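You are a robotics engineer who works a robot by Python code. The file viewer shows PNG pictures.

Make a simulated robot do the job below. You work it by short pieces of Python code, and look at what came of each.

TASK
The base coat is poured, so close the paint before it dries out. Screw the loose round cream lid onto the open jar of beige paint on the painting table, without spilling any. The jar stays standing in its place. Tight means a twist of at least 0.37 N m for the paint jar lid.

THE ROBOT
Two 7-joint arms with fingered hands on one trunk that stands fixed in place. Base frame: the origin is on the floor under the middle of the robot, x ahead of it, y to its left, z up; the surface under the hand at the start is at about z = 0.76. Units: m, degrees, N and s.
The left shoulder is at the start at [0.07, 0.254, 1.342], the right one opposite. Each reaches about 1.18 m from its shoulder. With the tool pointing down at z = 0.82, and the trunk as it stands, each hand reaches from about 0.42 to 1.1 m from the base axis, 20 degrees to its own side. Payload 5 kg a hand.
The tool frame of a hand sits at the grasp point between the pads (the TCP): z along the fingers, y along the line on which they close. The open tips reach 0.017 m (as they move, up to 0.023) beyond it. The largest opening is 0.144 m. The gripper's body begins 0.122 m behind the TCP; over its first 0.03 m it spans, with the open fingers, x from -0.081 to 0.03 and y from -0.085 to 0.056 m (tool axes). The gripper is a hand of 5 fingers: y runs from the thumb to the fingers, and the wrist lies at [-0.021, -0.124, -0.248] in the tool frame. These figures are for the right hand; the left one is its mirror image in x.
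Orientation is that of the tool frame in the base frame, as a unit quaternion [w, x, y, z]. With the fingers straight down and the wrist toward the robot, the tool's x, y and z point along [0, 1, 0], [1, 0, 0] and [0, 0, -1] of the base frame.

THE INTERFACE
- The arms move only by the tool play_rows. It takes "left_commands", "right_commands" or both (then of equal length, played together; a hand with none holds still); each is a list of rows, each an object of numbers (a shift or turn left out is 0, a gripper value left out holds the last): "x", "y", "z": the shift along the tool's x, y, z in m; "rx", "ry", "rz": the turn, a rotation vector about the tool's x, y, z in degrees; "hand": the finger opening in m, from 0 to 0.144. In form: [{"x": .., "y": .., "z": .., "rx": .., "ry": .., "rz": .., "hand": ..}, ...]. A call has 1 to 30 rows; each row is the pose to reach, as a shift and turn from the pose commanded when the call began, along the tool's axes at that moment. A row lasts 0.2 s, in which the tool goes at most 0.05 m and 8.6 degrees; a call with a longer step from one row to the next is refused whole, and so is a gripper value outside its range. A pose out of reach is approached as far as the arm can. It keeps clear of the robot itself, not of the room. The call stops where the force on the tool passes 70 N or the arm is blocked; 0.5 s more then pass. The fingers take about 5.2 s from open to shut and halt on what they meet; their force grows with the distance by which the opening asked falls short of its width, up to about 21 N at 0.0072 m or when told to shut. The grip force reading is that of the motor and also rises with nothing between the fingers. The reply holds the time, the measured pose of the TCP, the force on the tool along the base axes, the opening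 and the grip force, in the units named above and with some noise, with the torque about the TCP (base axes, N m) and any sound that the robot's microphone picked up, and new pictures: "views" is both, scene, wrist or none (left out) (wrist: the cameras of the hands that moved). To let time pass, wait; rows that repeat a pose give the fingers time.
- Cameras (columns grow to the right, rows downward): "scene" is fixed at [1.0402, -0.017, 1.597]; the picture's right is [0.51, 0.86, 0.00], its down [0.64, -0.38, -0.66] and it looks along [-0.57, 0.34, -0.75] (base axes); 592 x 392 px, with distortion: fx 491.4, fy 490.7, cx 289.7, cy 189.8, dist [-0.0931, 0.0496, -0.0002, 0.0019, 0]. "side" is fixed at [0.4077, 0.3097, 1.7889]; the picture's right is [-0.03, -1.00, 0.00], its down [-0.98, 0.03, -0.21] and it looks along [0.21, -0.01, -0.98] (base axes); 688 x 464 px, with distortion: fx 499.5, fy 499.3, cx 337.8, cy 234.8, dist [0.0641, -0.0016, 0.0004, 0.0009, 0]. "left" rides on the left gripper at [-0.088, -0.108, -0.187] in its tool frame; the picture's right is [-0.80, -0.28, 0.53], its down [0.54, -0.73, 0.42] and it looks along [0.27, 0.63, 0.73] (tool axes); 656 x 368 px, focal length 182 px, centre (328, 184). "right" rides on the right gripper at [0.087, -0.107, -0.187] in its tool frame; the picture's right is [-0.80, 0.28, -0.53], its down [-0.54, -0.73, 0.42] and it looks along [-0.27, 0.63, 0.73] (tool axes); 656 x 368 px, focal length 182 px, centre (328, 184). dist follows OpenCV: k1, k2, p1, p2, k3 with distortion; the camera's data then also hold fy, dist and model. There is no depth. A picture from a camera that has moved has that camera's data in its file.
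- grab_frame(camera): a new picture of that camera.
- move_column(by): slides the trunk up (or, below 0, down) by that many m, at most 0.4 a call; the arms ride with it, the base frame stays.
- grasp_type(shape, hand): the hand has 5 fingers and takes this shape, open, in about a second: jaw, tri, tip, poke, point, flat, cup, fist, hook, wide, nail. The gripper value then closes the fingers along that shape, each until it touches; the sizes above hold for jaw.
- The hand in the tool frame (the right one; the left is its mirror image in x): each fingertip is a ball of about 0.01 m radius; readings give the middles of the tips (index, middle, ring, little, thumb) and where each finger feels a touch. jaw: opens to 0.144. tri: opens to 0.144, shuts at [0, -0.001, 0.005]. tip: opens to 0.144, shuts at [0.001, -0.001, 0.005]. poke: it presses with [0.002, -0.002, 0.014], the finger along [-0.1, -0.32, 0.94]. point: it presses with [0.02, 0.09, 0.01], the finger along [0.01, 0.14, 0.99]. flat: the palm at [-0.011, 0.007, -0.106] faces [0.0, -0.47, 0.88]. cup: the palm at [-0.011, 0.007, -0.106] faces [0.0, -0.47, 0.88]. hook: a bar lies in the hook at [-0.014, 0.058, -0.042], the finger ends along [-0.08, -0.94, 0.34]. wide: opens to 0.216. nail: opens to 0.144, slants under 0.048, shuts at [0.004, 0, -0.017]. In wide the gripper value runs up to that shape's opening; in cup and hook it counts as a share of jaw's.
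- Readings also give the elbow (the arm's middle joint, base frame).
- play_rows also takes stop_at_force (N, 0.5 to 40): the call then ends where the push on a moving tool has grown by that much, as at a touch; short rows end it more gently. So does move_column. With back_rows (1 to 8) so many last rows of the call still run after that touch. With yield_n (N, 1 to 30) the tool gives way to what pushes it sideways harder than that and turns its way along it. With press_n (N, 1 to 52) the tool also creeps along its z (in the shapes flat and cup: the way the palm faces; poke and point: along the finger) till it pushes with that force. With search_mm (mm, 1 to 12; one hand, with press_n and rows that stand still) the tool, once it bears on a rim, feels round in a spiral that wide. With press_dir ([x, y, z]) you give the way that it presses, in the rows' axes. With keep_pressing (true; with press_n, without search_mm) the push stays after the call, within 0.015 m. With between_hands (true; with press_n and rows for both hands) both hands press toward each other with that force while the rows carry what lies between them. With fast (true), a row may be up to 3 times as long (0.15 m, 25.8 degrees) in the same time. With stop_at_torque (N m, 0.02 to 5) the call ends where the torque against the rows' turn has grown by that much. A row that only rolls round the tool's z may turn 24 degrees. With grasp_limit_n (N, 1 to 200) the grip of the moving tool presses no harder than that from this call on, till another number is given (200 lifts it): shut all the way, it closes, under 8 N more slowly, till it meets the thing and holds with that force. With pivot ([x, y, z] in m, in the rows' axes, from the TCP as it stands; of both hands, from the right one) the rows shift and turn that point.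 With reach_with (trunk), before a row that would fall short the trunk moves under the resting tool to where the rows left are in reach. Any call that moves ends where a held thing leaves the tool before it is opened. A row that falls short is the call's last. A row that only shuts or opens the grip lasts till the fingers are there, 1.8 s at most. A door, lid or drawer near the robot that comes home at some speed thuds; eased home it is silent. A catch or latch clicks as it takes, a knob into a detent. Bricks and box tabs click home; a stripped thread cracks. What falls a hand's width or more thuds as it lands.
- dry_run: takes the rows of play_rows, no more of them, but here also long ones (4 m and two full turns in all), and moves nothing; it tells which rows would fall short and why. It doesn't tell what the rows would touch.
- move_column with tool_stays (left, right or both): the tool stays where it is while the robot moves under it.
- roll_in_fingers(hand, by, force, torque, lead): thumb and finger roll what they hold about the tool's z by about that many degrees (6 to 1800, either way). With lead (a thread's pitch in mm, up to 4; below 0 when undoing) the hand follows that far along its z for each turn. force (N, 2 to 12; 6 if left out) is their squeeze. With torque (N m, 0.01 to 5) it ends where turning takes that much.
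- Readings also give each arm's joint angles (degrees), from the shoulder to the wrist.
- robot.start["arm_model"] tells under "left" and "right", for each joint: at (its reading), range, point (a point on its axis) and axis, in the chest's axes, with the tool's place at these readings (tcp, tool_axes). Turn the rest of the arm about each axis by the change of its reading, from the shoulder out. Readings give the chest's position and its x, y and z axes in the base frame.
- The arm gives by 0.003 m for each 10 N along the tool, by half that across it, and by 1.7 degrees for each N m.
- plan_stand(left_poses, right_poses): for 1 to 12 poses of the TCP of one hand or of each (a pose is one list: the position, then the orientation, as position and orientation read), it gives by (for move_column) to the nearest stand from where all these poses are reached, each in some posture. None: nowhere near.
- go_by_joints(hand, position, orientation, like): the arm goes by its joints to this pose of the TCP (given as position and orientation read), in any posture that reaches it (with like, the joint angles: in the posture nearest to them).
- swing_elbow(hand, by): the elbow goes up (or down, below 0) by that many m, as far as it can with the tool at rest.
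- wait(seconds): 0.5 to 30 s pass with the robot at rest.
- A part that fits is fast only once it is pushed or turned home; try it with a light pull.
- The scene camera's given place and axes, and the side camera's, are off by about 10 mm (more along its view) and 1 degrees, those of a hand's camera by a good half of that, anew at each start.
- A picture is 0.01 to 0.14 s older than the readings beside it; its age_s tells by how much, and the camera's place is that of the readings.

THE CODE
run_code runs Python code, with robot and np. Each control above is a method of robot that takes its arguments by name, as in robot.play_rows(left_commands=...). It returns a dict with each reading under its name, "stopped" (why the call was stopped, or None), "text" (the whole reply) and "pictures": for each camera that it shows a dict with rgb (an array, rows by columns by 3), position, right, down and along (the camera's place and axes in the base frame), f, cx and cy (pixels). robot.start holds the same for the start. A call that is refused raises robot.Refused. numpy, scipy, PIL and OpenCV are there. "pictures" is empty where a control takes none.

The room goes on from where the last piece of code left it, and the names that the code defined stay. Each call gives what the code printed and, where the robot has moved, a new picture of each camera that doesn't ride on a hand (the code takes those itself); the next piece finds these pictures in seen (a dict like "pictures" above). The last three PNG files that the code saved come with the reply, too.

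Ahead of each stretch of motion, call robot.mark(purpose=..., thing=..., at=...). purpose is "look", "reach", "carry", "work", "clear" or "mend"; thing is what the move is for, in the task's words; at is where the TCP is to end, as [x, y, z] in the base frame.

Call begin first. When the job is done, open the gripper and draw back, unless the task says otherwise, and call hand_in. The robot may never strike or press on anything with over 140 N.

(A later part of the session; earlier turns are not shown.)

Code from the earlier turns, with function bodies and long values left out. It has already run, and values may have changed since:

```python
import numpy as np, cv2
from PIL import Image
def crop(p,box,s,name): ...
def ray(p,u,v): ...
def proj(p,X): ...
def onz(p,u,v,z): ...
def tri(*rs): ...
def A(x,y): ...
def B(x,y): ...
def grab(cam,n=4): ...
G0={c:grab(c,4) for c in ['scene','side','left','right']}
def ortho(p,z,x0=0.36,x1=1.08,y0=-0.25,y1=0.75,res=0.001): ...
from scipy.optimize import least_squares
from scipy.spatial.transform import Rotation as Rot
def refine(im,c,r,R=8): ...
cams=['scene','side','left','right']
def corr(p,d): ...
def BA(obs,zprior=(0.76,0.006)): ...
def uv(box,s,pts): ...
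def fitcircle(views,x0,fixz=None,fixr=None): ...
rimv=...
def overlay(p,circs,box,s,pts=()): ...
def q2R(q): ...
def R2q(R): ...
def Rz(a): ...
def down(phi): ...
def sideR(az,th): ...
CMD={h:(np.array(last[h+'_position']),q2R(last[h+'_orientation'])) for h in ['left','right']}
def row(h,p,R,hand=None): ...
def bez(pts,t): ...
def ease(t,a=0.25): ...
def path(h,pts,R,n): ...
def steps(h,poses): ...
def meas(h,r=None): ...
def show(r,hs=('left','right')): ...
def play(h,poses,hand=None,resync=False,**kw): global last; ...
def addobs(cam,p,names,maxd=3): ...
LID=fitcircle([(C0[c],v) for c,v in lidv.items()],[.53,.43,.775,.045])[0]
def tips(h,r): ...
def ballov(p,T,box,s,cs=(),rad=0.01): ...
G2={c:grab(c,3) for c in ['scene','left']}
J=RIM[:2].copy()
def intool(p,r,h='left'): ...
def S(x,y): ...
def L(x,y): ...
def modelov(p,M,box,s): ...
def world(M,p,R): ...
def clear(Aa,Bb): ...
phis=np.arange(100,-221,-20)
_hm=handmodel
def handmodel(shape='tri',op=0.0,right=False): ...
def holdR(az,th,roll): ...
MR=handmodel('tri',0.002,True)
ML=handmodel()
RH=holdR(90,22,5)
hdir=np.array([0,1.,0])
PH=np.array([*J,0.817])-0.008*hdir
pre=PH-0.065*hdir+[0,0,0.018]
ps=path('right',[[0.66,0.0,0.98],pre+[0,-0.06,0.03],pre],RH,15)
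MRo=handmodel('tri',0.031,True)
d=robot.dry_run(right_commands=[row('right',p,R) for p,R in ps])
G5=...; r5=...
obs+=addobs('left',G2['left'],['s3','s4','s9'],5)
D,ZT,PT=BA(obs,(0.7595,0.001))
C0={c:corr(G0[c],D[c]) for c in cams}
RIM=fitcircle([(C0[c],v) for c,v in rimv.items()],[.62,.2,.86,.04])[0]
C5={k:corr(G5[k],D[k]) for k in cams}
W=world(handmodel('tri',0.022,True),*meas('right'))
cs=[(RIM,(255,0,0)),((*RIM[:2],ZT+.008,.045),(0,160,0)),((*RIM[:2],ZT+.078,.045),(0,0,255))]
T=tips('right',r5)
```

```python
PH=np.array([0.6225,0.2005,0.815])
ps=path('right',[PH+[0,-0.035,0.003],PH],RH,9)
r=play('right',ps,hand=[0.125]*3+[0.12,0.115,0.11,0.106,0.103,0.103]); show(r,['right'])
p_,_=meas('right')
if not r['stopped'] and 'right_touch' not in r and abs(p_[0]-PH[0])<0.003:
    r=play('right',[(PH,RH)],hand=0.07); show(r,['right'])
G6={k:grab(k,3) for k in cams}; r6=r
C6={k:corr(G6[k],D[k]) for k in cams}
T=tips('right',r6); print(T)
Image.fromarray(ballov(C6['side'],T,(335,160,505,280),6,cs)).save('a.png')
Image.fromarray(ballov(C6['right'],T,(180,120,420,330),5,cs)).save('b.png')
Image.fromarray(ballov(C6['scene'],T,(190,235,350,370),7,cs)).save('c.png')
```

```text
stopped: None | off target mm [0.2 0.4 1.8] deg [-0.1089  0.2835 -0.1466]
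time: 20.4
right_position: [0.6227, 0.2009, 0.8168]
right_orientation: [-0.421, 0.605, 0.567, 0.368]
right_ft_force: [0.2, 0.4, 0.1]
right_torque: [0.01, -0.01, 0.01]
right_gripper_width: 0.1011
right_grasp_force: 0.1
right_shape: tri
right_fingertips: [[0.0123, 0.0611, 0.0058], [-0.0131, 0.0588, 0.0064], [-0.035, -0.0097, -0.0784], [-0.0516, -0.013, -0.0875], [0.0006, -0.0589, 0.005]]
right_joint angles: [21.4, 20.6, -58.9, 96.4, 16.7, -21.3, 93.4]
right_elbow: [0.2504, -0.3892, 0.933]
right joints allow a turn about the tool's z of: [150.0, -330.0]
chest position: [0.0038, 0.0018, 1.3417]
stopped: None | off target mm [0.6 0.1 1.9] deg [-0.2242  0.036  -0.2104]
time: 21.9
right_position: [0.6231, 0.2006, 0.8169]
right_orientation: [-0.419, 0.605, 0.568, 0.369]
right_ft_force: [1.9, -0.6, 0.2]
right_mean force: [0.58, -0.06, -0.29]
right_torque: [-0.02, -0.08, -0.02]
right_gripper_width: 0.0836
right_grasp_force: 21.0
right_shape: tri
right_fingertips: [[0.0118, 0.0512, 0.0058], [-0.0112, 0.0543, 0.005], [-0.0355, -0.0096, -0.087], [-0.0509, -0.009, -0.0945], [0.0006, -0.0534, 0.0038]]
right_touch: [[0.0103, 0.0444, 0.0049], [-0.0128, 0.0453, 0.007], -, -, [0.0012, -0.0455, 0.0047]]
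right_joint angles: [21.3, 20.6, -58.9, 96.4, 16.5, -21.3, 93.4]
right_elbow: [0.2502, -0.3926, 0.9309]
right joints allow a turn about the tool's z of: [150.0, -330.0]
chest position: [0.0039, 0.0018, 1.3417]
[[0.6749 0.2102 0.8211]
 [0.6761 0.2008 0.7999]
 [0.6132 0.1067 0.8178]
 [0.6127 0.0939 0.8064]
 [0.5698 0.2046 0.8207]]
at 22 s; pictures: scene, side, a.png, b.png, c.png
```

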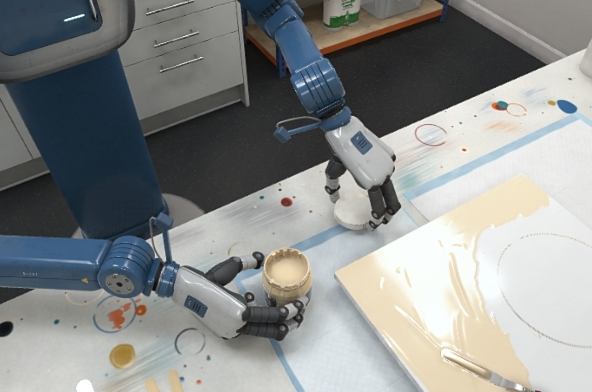

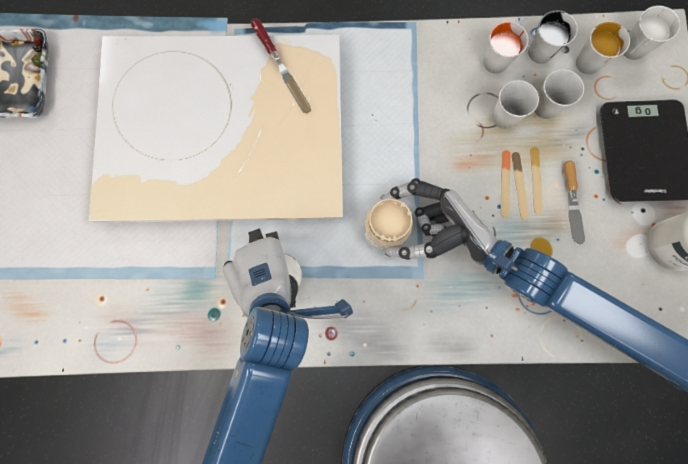

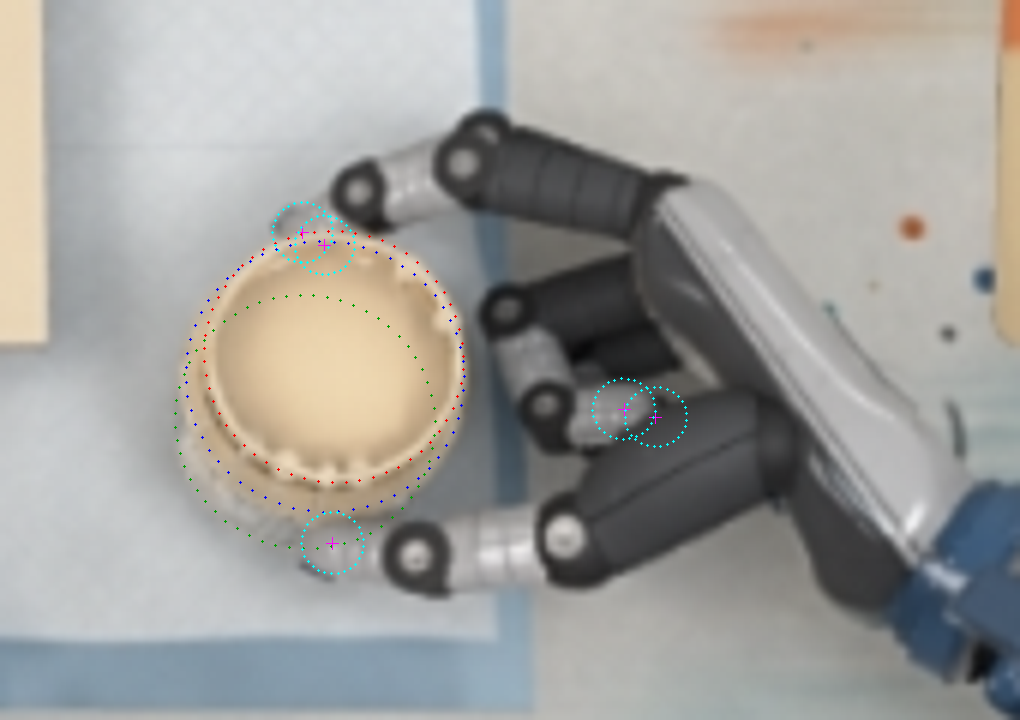

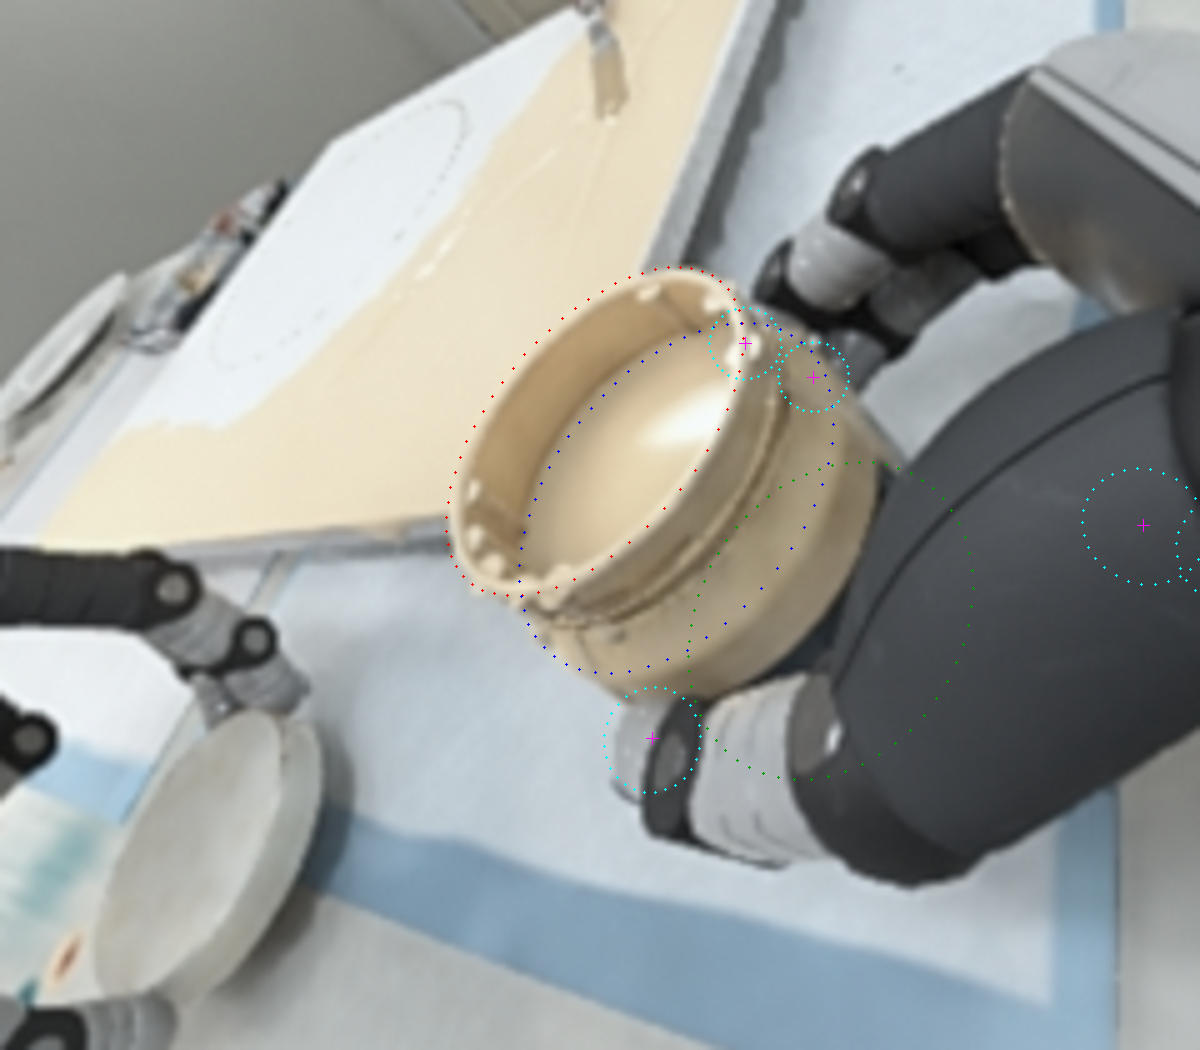

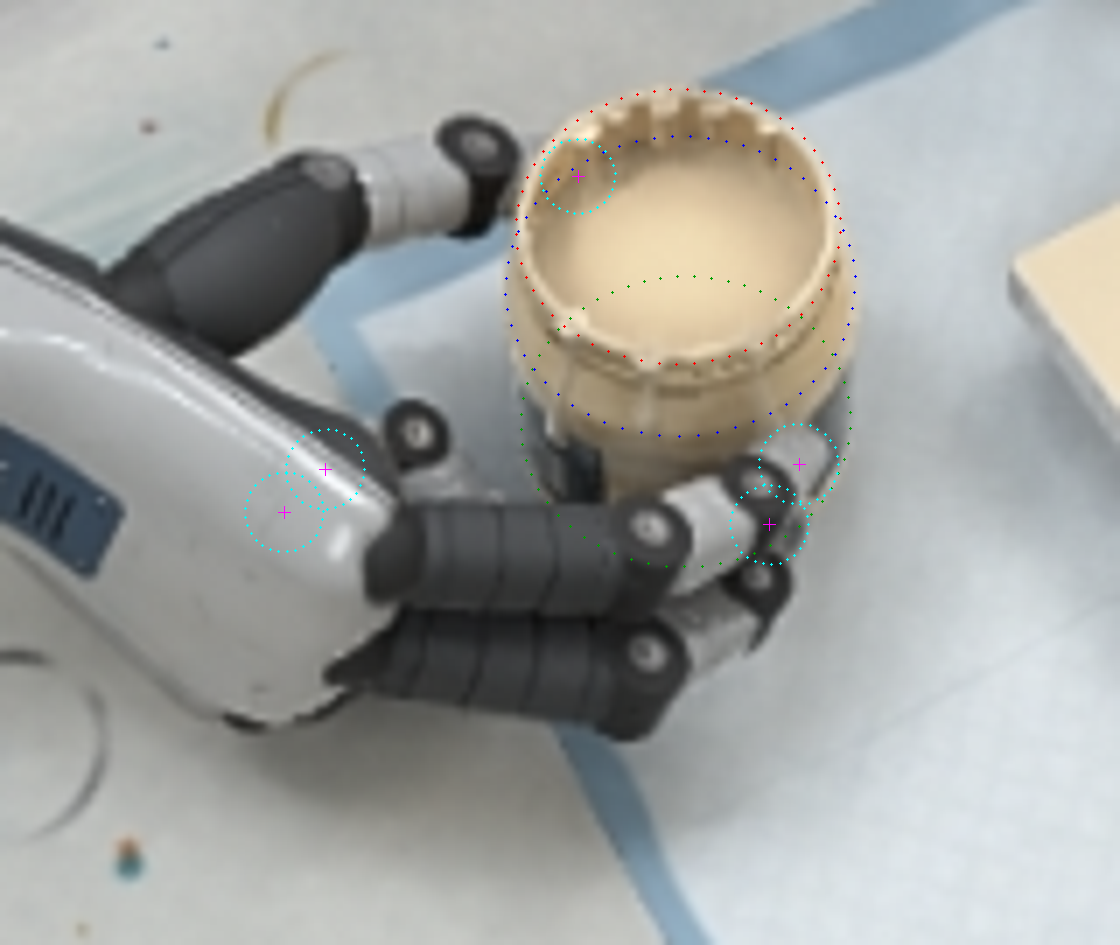

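```python
J=np.array([0.6225,0.2068])
robot.mark(purpose="carry",thing="cream lid",at=[float(J[0]),float(J[1]),0.875])
lidoff=np.array([-0.0005,-0.0005,0])
PHI0=70
tgt=np.array([*J,0.894])-down(PHI0)@lidoff
ps=path('left',[[0.535,0.42,0.95],[0.61,0.24,0.96],tgt],down(PHI0),16)
WR=world(MR,*meas('right'))
print(steps('left',ps),[(round(np.linalg.norm(p[:2]-J),3),round(p[2],3),int(1000*clear(WR,world(ML,p,R)))) for p,R in ps])
d=robot.dry_run(left_commands=[row('left',p,R) for p,R in ps]); print(d['text'])
if 'every row' in d['text']:
    r=play('left',ps); show(r)
    G7={k:grab(k,4) for k in cams}; r7=r
    C7={k:corr(G7[k],D[k]) for k in cams}
    crop(G7['right'],(235,140,375,280),7,'a.png')
    crop(G7['left'],(285,165,415,295),8,'b.png')
    crop(G7['scene'],(245,215,335,325),10,'c.png')
```

```text
(np.float64(0.03031279883558253), np.float64(4.1666666666666785)) [(np.float64(0.239), np.float64(0.799), 196), (np.float64(0.237), np.float64(0.813), 194), (np.float64(0.232), np.float64(0.834), 188), (np.float64(0.221), np.float64(0.86), 176), (np.float64(0.203), np.float64(0.885), 161), (np.float64(0.181), np.float64(0.904), 146), (np.float64(0.156), np.float64(0.918), 129), (np.float64(0.13), np.float64(0.927), 113), (np.float64(0.103), np.float64(0.932), 99), (np.float64(0.076), np.float64(0.932), 86), (np.float64(0.051), np.float64(0.928), 73), (np.float64(0.03), np.float64(0.92), 58), (np.float64(0.014), np.float64(0.911), 44), (np.float64(0.006), np.float64(0.902), 34), (np.float64(0.002), np.float64(0.896), 29), (np.float64(0.001), np.float64(0.894), 27)]
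every row is in reach
left fingertips at the last pose, as now bent (base frame): [[0.65, 0.248, 0.889], [0.625, 0.257, 0.889], [0.585, 0.211, 0.986], [0.568, 0.216, 0.994], [0.602, 0.157, 0.89]]
stopped: None | off target mm [-2.5012 -1.6409  0.3   ] deg [-0.0199 -0.1128 -0.0359]
time: 30.8
left_position: [0.6197, 0.2058, 0.8943]
left_orientation: [0.001, 0.174, 0.985, 0.0]
left_ft_force: [0.5, 0.5, -0.9]
left_torque: [-0.04, 0.06, 0.04]
left_gripper_width: 0.0797
left_grasp_force: 21.1
left_shape: tri
left_fingertips: [[-0.0128, 0.05, 0.0053], [0.0127, 0.0501, 0.0047], [0.0348, -0.0066, -0.0926], [0.0523, -0.0084, -0.1], [-0.0002, -0.052, 0.0048]]
left_touch: [[-0.0121, 0.0414, 0.0044], [0.0111, 0.0427, 0.0047], -, -, [-0.0009, -0.0436, 0.0036]]
left_joint angles: [78.5, 36.6, -102.5, 115.3, 54.9, -109.4, 150.7]
left_elbow: [0.456, 0.5041, 1.2551]
right_position: [0.6231, 0.2006, 0.8169]
right_orientation: [-0.419, 0.605, 0.568, 0.369]
right_ft_force: [0.8, 0.8, -1.1]
right_torque: [-0.01, -0.01, -0.01]
right_gripper_width: 0.0833
right_grasp_force: 20.7
right_shape: tri
right_fingertips: [[0.0118, 0.0512, 0.0058], [-0.0112, 0.0543, 0.005], [-0.0365, -0.0063, -0.0923], [-0.0533, -0.0083, -0.1], [0.0006, -0.0534, 0.0038]]
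right_touch: [[0.0107, 0.044, 0.005], [-0.0121, 0.0462, 0.0062], -, -, [0.001, -0.0451, 0.0051]]
right_joint angles: [21.2, 20.6, -58.7, 96.9, 16.4, -21.6, 93.4]
right_elbow: [0.2505, -0.3899, 0.9301]
left joints allow a turn about the tool's z of: [120.0, -20.0]
chest position: [0.0071, 0.0007, 1.3402]
at 31 s; pictures: scene, side, a.png, b.png, c.png
```

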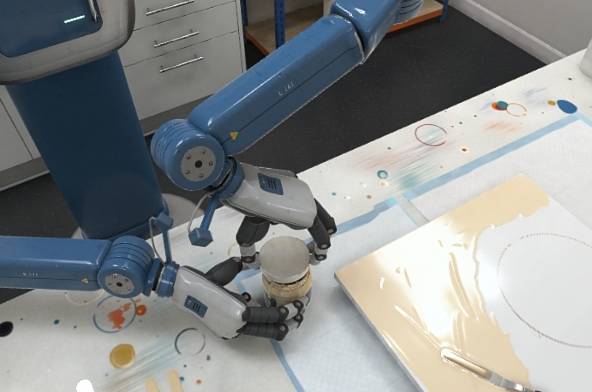

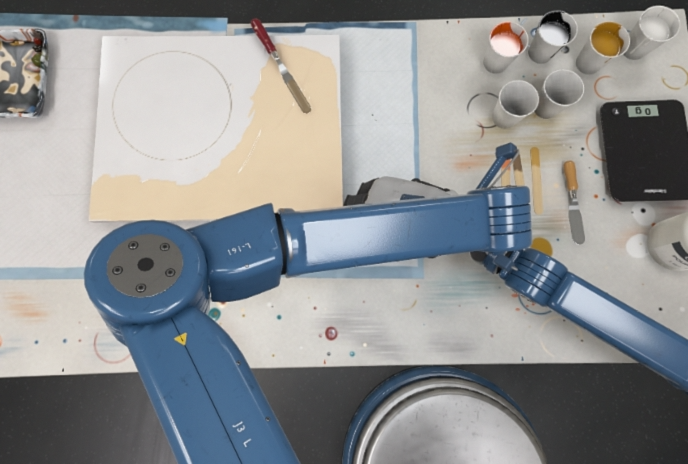

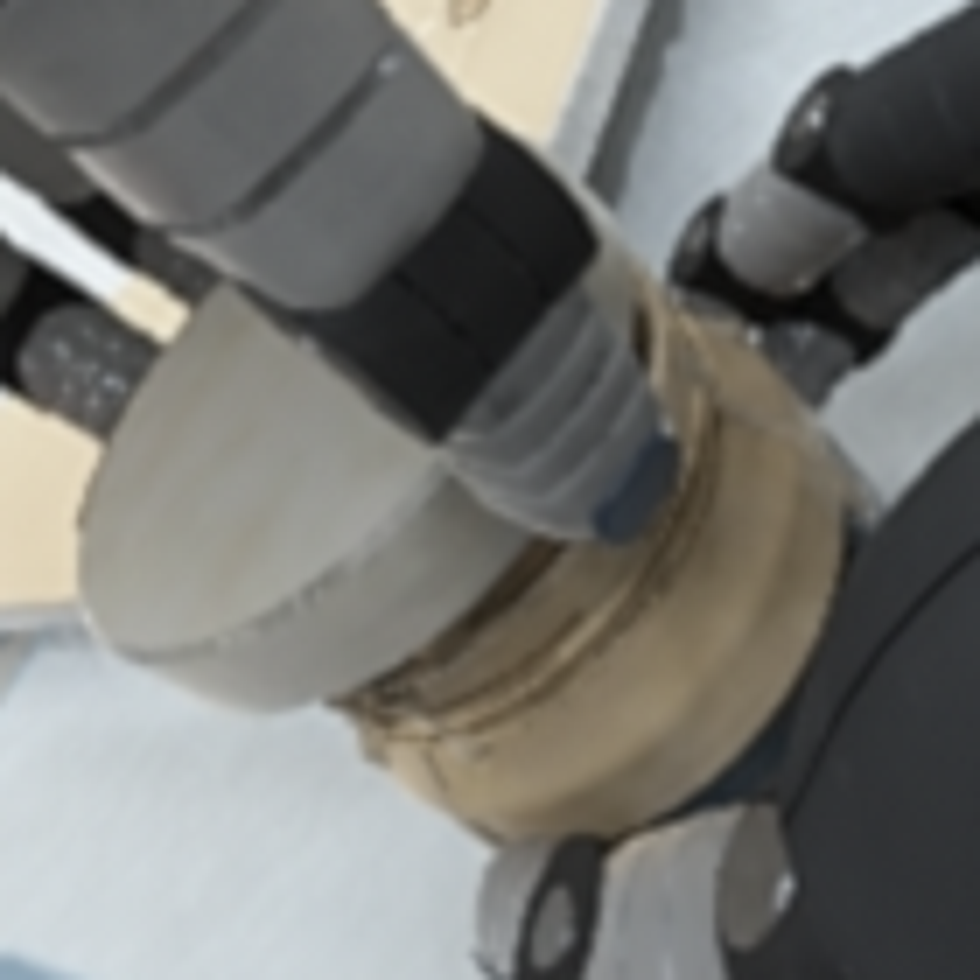

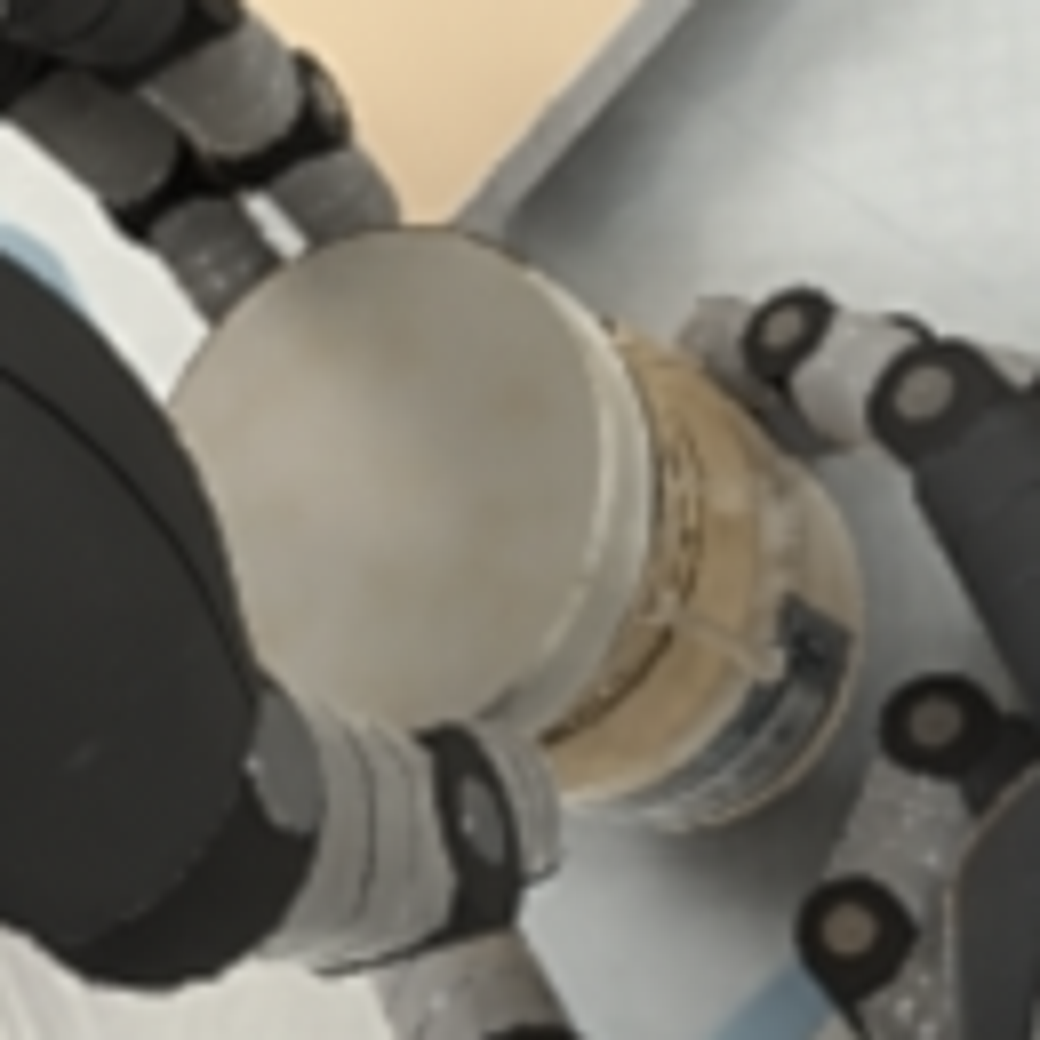

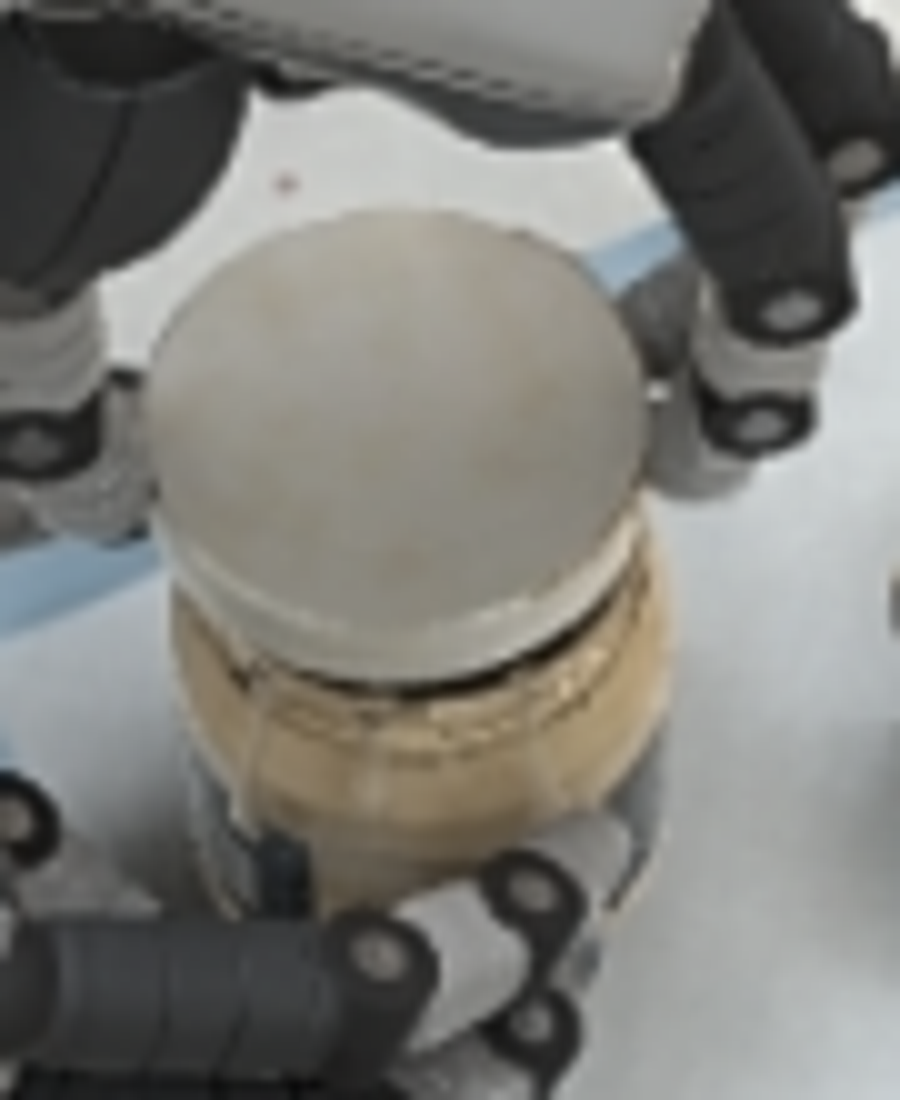

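```python
bR,bL,bS=(235,140,375,280),(285,165,415,295),(245,215,335,325)
C7['right']=dict(C6['right'],rgb=G7['right']['rgb'])
print(G7['right']['position']-G6['right']['position'],G7['right']['along']-G6['right']['along'])
top={'right':uv(bR,7,[(80,560),(108,440),(160,355),(220,285),(140,655),(250,625),(350,560),(430,475)]),
'left':uv(bL,8,[(172,402),(215,328),(300,258),(420,228),(520,268),(590,370),(600,480),(570,600),(480,712)]),
'scene':uv(bS,10,[(147,410),(200,290),(300,226),(400,208),(500,228),(600,295),(646,420),(600,545),(500,612),(400,632),(290,612),(200,550)])}
bot={'right':uv(bR,7,[(260,712),(330,695),(430,637),(525,545),(610,222)]),
'left':uv(bL,8,[(650,470),(640,560),(600,655),(545,725)]),
'scene':uv(bS,10,[(300,668),(400,684),(500,663),(590,602),(230,632)])}
def circ3(c,n,r,N=240):
    a=np.cross(n,[0,1,0]);a/=np.linalg.norm(a);b=np.cross(n,a);t=np.linspace(0,2*np.pi,N)[:,None]
    return c+r*(np.cos(t)*a+np.sin(t)*b)
def pxres(p,c,n,r,pts):
    q=proj(p,circ3(c,n,r)); out=[]
    for a in np.array(pts):
        i=np.argmin(np.linalg.norm((q[:-1]+q[1:])/2-a,axis=1)); e=q[i+1]-q[i]; e/=np.linalg.norm(e); w=a-q[i]
        out.append(e[0]*w[1]-e[1]*w[0])
    return out
def nrm(a,b): n=np.array([a,b,1.]); return n/np.linalg.norm(n)
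def fitlid(C,top,bot,use,x0):
    def f(x):
        n=nrm(*x[3:5]); o=[]
        for k in use:
            o+=pxres(C[k],x[:3],n,x[5],top[k]); o+=pxres(C[k],x[:3]-n*x[6],n,x[5],bot[k])
        return np.array(o)
    s=least_squares(f,x0,x_scale=.01,diff_step=None,loss='soft_l1',f_scale=.5); return s.x,np.std(s.fun)
for use in [['right','left','scene'],['right','scene']]:
    x,e=fitlid(C7,top,bot,use,[.62,.206,.892,0,0,.044,.015]); print(use,x,np.degrees(x[3:5]),e)
rimR=uv((180,120),5,[(451,520),(470,575),(510,594),(600,550),(680,478),(735,380),(742,315),(690,270),(600,298),(520,372),(468,452)])
def f(x): return np.array(pxres(C6['right'],x[:3],nrm(0,0),x[3],rimR)+pxres(C6['scene'],x[:3],nrm(0,0),x[3],rimv['scene']))
s=least_squares(f,RIM,x_scale=.01); print('rim',s.x,np.std(s.fun)); RIM2=s.x
p,R=meas('left'); print('tcp',p,'lid in tool',R.T@(x[:3]-p))
cs2=[((*x[:3],x[5]),(255,0,0)),((*x[:2],x[2]-x[6],x[5]),(255,128,0)),(RIM2,(0,0,255)),((*RIM2[:2],0.832,.045),(0,160,0))]
Image.fromarray(overlay(C7['right'],cs2,bR,7)).save('a.png')
Image.fromarray(overlay(C7['left'],cs2,bL,8)).save('b.png')
Image.fromarray(overlay(C7['scene'],cs2,bS,10)).save('c.png')
```

```text
[ 0.0002 -0.0001  0.0001] [-0.0007  0.     -0.0006]
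['right', 'left', 'scene'] [ 0.6182  0.2063  0.893  -0.032   0.0075  0.044   0.0166] [-1.8361  0.4306] 0.6071798132905827
['right', 'scene'] [ 0.6174  0.2052  0.8929 -0.0061 -0.0018  0.0435  0.0164] [-0.35   -0.1007] 0.33927739876637203
rim [0.6224 0.2067 0.8653 0.0399] 0.6436315796805583
tcp [0.6197 0.2058 0.8943] lid in tool [ 0.0019 -0.0014  0.0014]
at 31 s; pictures: a.png, b.png, c.png
```

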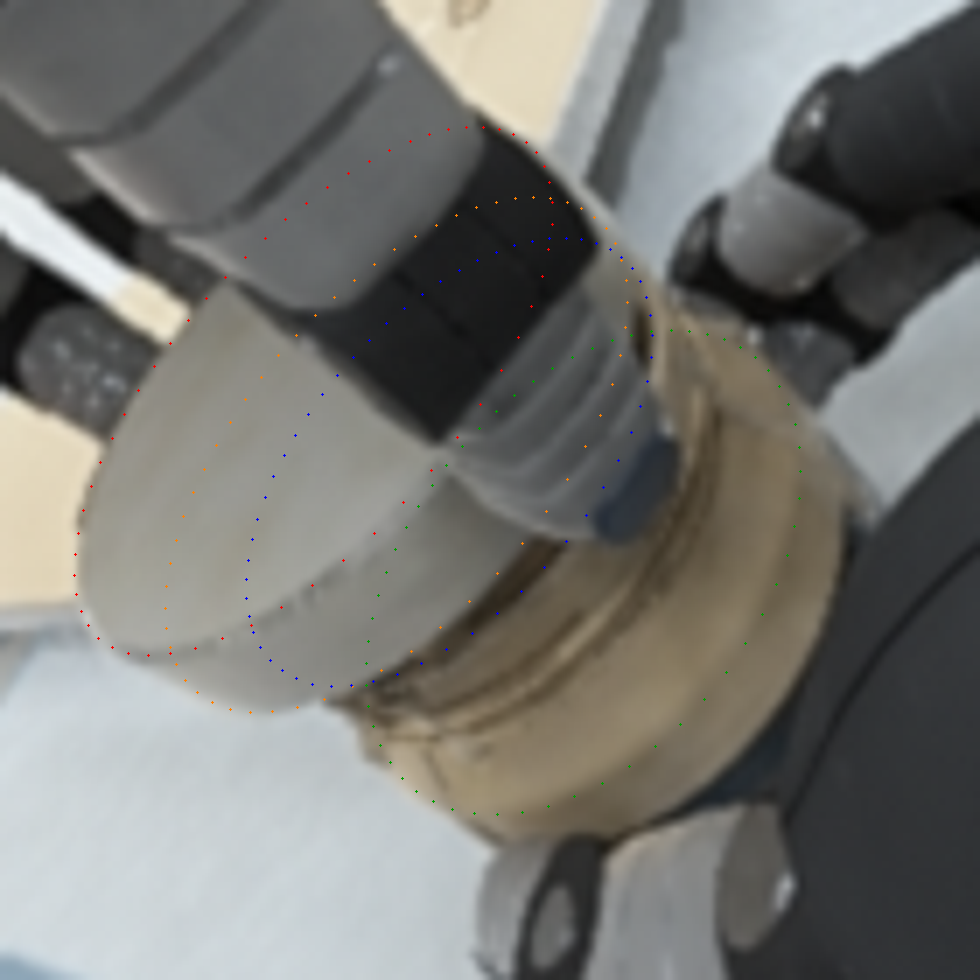

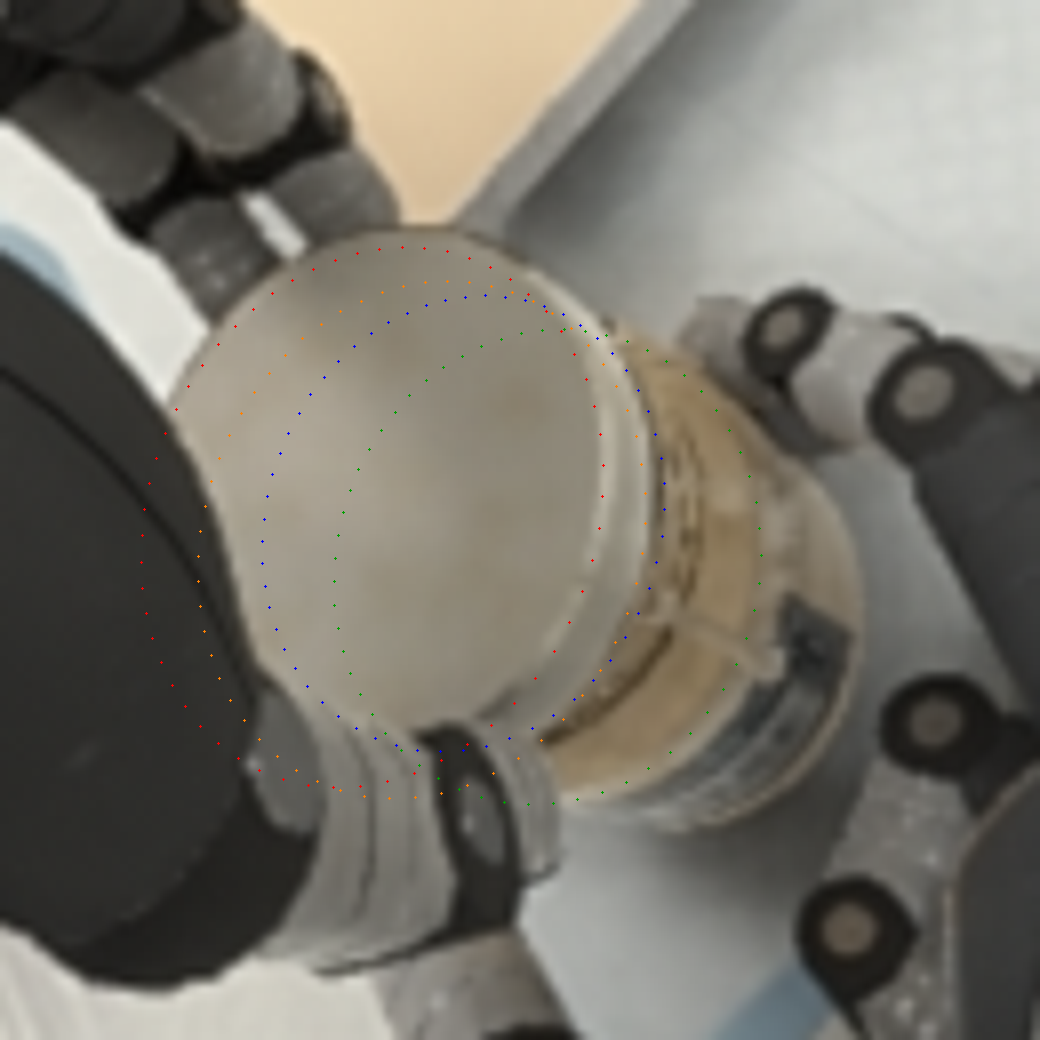

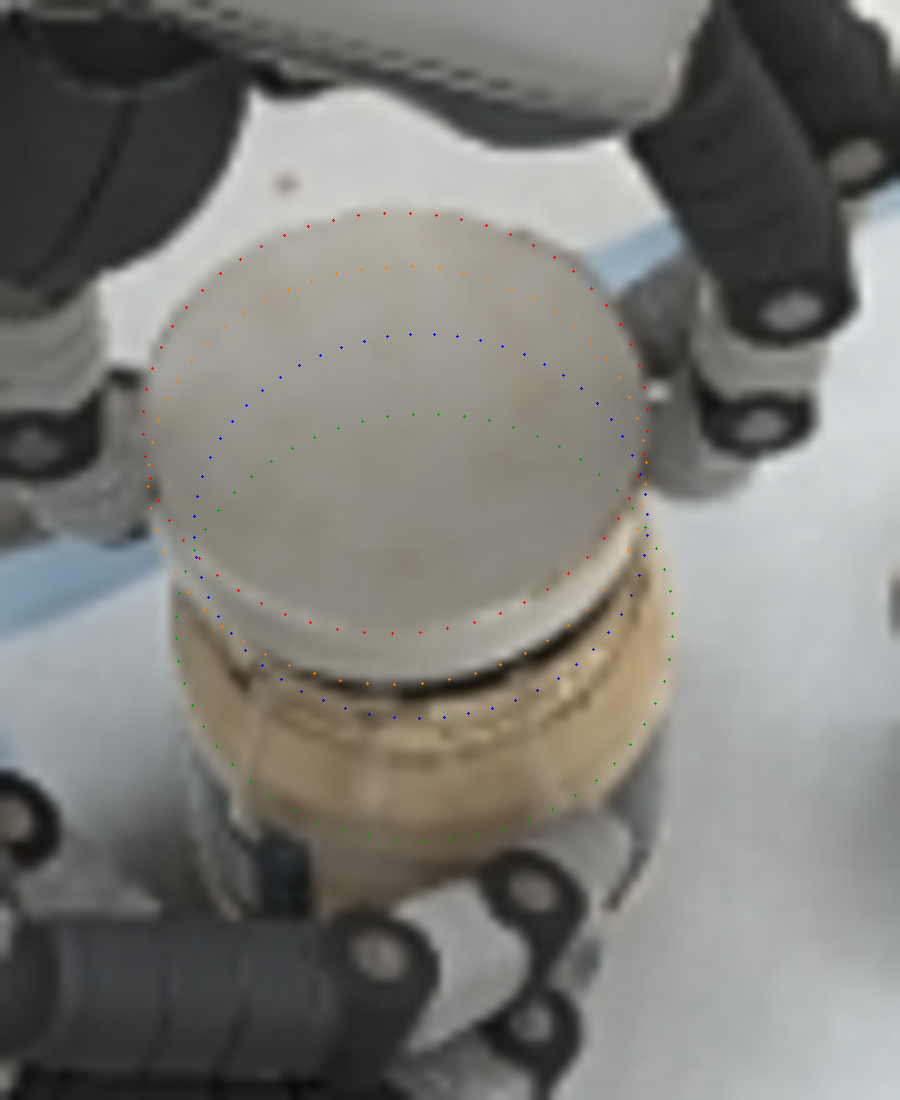

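```python
LIDT=x.copy(); pT=meas('left')[0]
t2=CMD['left'][0]+[0.0045,0.0013,-0.009]
r=play('left',path('left',[t2],down(PHI0),4)); show(r,['left'])
G8={k:grab(k,4) for k in ['scene','left','right']}; r8=r
C8={k:corr(G8[k],D[k]) for k in G8}
zt=LIDT[2]+meas('left')[0][2]-pT[2]
cs2=[((*RIM2[:2],zt,x[5]),(255,0,0)),((*RIM2[:2],zt-x[6],x[5]),(255,128,0)),((*RIM2[:2],0.832,.045),(0,160,0))]
Image.fromarray(overlay(C8['right'],cs2,bR,7)).save('a.png')
Image.fromarray(overlay(C8['left'],cs2,bL,8)).save('b.png')
Image.fromarray(overlay(C8['scene'],cs2,bS,10)).save('c.png')
```

```text
stopped: None | off target mm [-1.3012 -1.0409 -0.8   ] deg [-0.0199 -0.1128 -0.0359]
time: 32.1
left_position: [0.6254, 0.2077, 0.8842]
left_orientation: [0.001, 0.174, 0.985, 0.0]
left_ft_force: [-0.1, -0.4, 0.0]
left_torque: [-0.05, -0.01, -0.01]
left_gripper_width: 0.0797
left_grasp_force: 21.4
left_shape: tri
left_fingertips: [[-0.0128, 0.05, 0.0053], [0.0127, 0.0501, 0.0047], [0.0348, -0.0066, -0.0926], [0.0523, -0.0084, -0.1], [-0.0002, -0.052, 0.0048]]
left_touch: [[-0.012, 0.0422, 0.0054], [0.0105, 0.0427, 0.0052], -, -, [-0.0013, -0.0445, 0.0041]]
left_joint angles: [77.9, 36.4, -102.7, 114.0, 54.1, -108.6, 150.0]
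left_elbow: [0.4567, 0.5063, 1.2507]
left joints allow a turn about the tool's z of: [120.0, -30.0]
chest position: [0.0072, 0.0006, 1.3402]
at 32 s; pictures: scene, side, a.png, b.png, c.png
```

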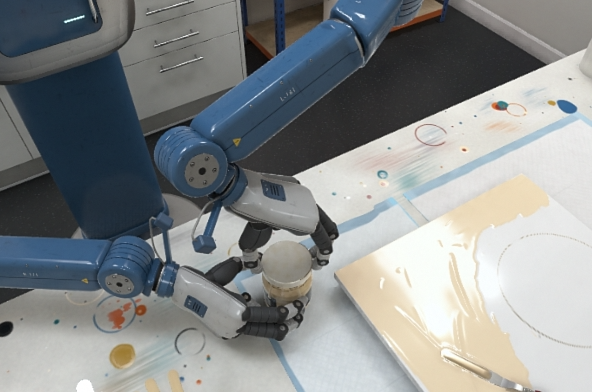

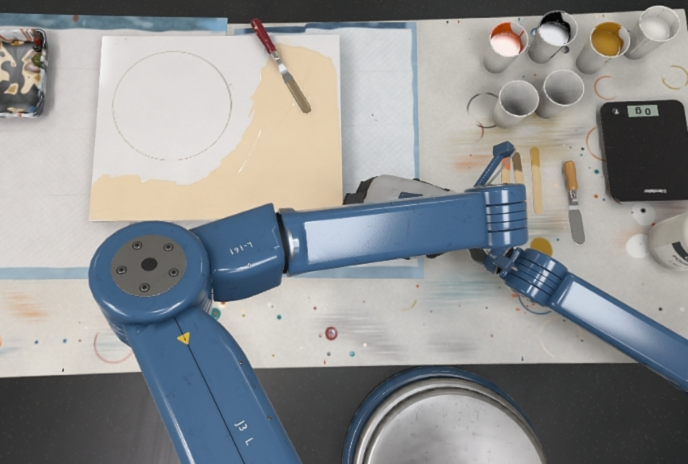

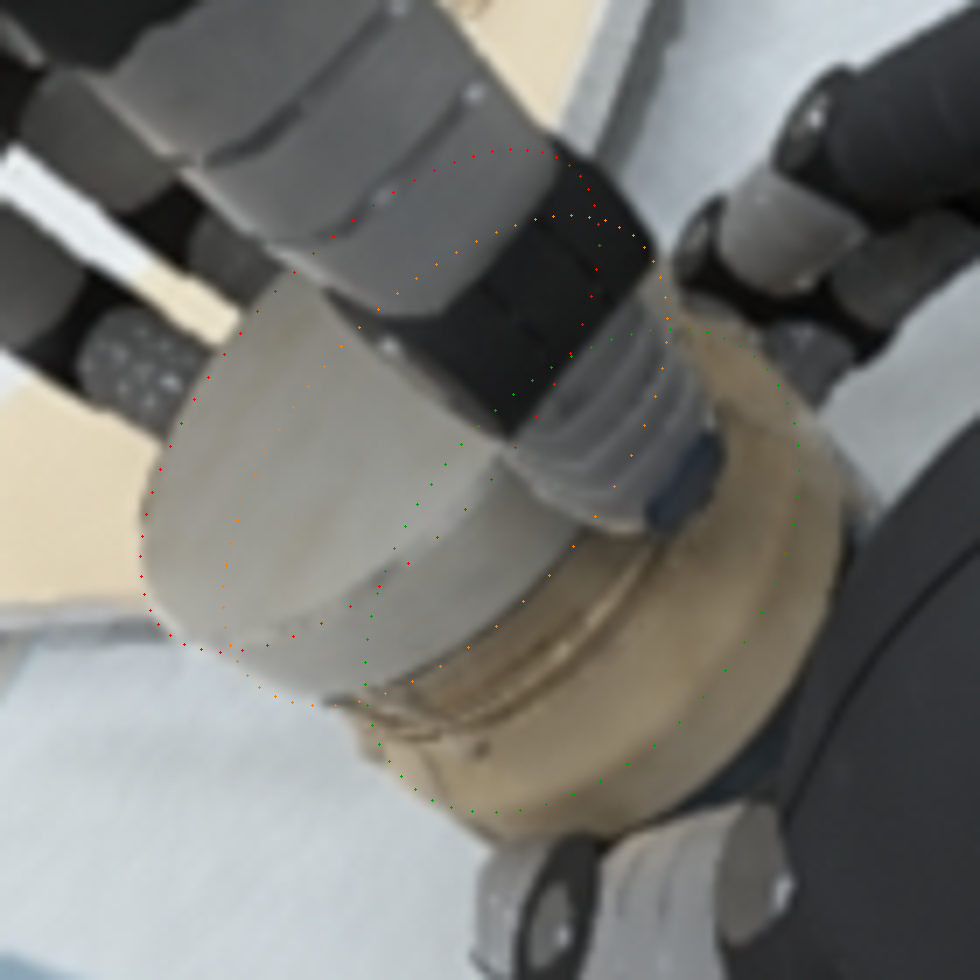

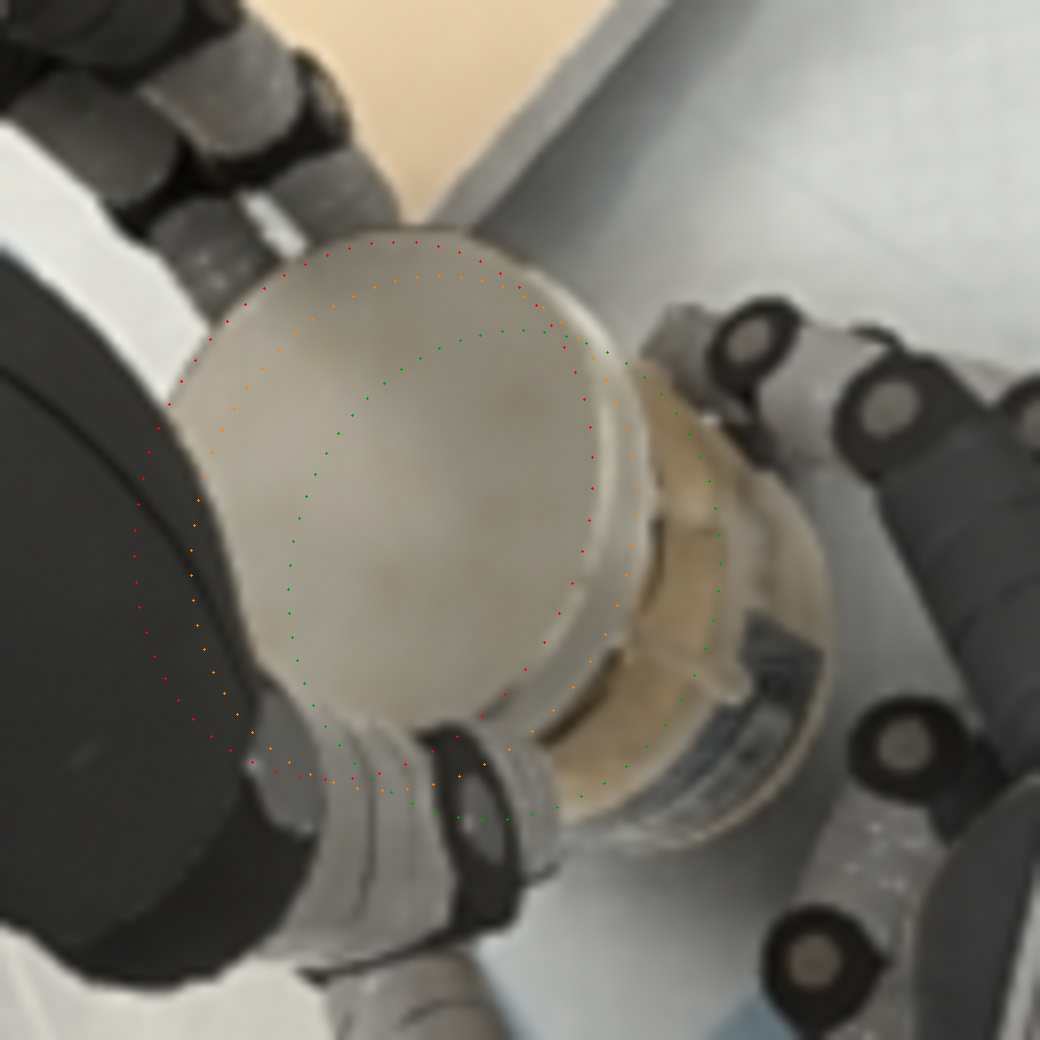

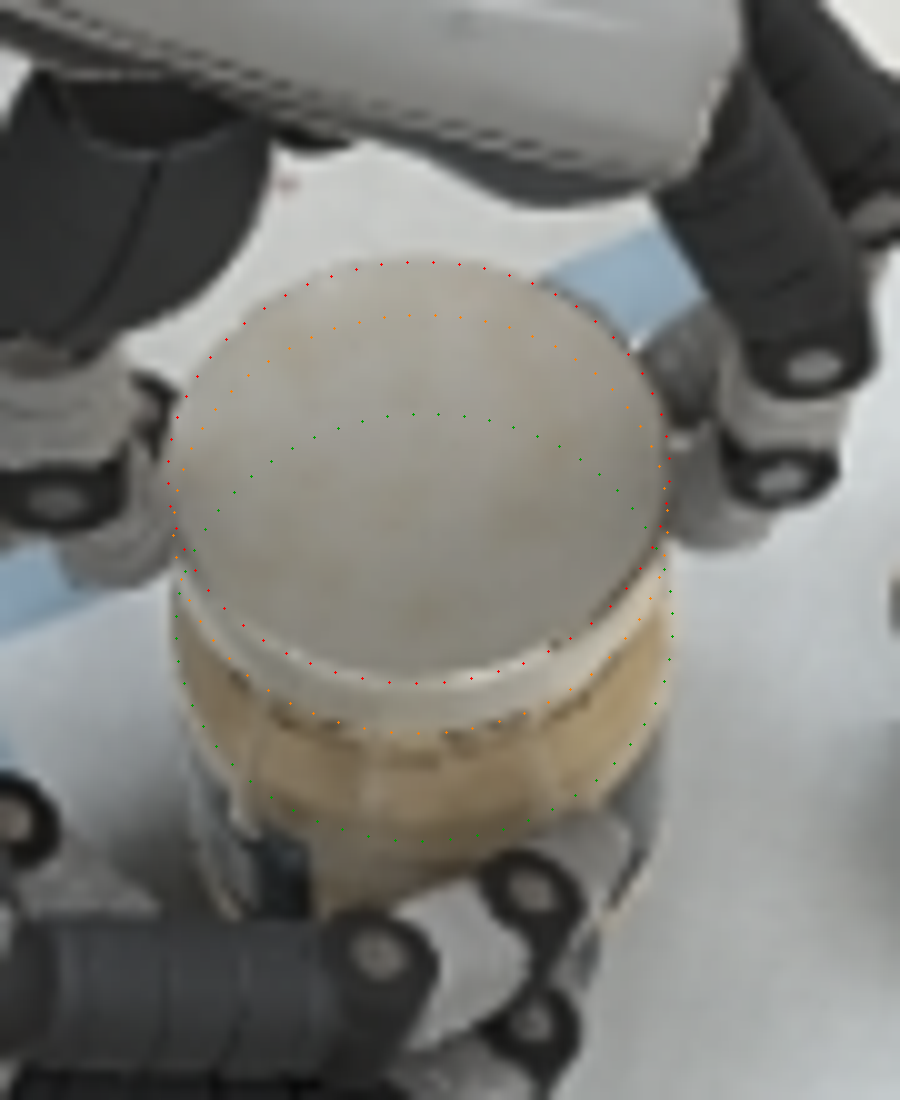

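```python
t3=CMD['left'][0]+[-0.0007,-0.0003,0]
ps=[(t3+[0,0,-0.001*i],down(PHI0)) for i in range(1,19)]
r=play('left',ps,stop_at_force=4); show(r)
G9={k:grab(k,4) for k in ['scene','left','right']}; r9=r
def look(G,zt=None):
    C={k:corr(G[k],D[k]) for k in G}
    if zt is None: zt=LIDT[2]+meas('left')[0][2]-pT[2]
    cs2=[((*RIM2[:2],zt,LIDT[5]),(255,0,0)),((*RIM2[:2],zt-LIDT[6],LIDT[5]),(255,128,0)),((*RIM2[:2],0.832,.045),(0,160,0))]
    Image.fromarray(overlay(C['right'],cs2,bR,7)).save('a.png')
    Image.fromarray(overlay(C['left'],cs2,bL,8)).save('b.png')
    Image.fromarray(overlay(C['scene'],cs2,bS,10)).save('c.png')
    print('lid top drawn at',zt)
look(G9)
```

```text
stopped: stopped in row 18 (left hand): the force on the tool changed by as much as was asked; the commanded pose now lies on the row's line, as far along as the tool got | off target mm [-2.1012 -0.5409  5.3   ] deg [-0.0199 -0.1128 -0.0359]
time: 36.1
left_position: [0.6239, 0.2079, 0.8723]
left_orientation: [0.001, 0.174, 0.985, 0.0]
left_ft_force: [-2.0, 0.3, 1.9]
left_torque: [0.05, 0.0, 0.02]
left_gripper_width: 0.0797
left_grasp_force: 21.3
left_shape: tri
left_fingertips: [[-0.013, 0.0492, 0.0057], [0.0127, 0.0501, 0.0047], [0.0348, -0.0066, -0.0926], [0.0523, -0.0084, -0.1], [0.0007, -0.054, 0.0043]]
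left_touch: [[-0.0116, 0.0424, 0.0055], [0.0113, 0.0429, 0.0053], -, -, [0.0003, -0.0453, 0.0043]]
left_joint angles: [76.7, 36.1, -103.1, 113.2, 52.9, -107.9, 150.1]
left_elbow: [0.4551, 0.4997, 1.2408]
right_position: [0.6231, 0.2005, 0.817]
right_orientation: [-0.42, 0.605, 0.568, 0.368]
right_ft_force: [2.1, 0.6, -0.7]
right_torque: [-0.02, -0.02, -0.01]
right_gripper_width: 0.0831
right_grasp_force: 21.2
right_shape: tri
right_fingertips: [[0.0118, 0.0512, 0.0058], [-0.0118, 0.054, 0.0045], [-0.0365, -0.0063, -0.0923], [-0.0533, -0.0083, -0.1], [0.0006, -0.0534, 0.0038]]
right_touch: [[0.0109, 0.0439, 0.0053], [-0.012, 0.0455, 0.0072], -, -, [0.0011, -0.0454, 0.0048]]
right_joint angles: [21.2, 20.6, -58.7, 96.8, 16.5, -21.6, 93.4]
right_elbow: [0.2505, -0.3899, 0.9301]
left joints allow a turn about the tool's z of: [120.0, -30.0]
chest position: [0.0068, 0.0006, 1.3402]
stopped in row 18 (left hand): the force on the tool changed by as much as was asked; the commanded pose now lies on the row's line, as far along as the tool got
lid top drawn at 0.8708790263229685
at 36 s; pictures: scene, side, a.png, b.png, c.png
```

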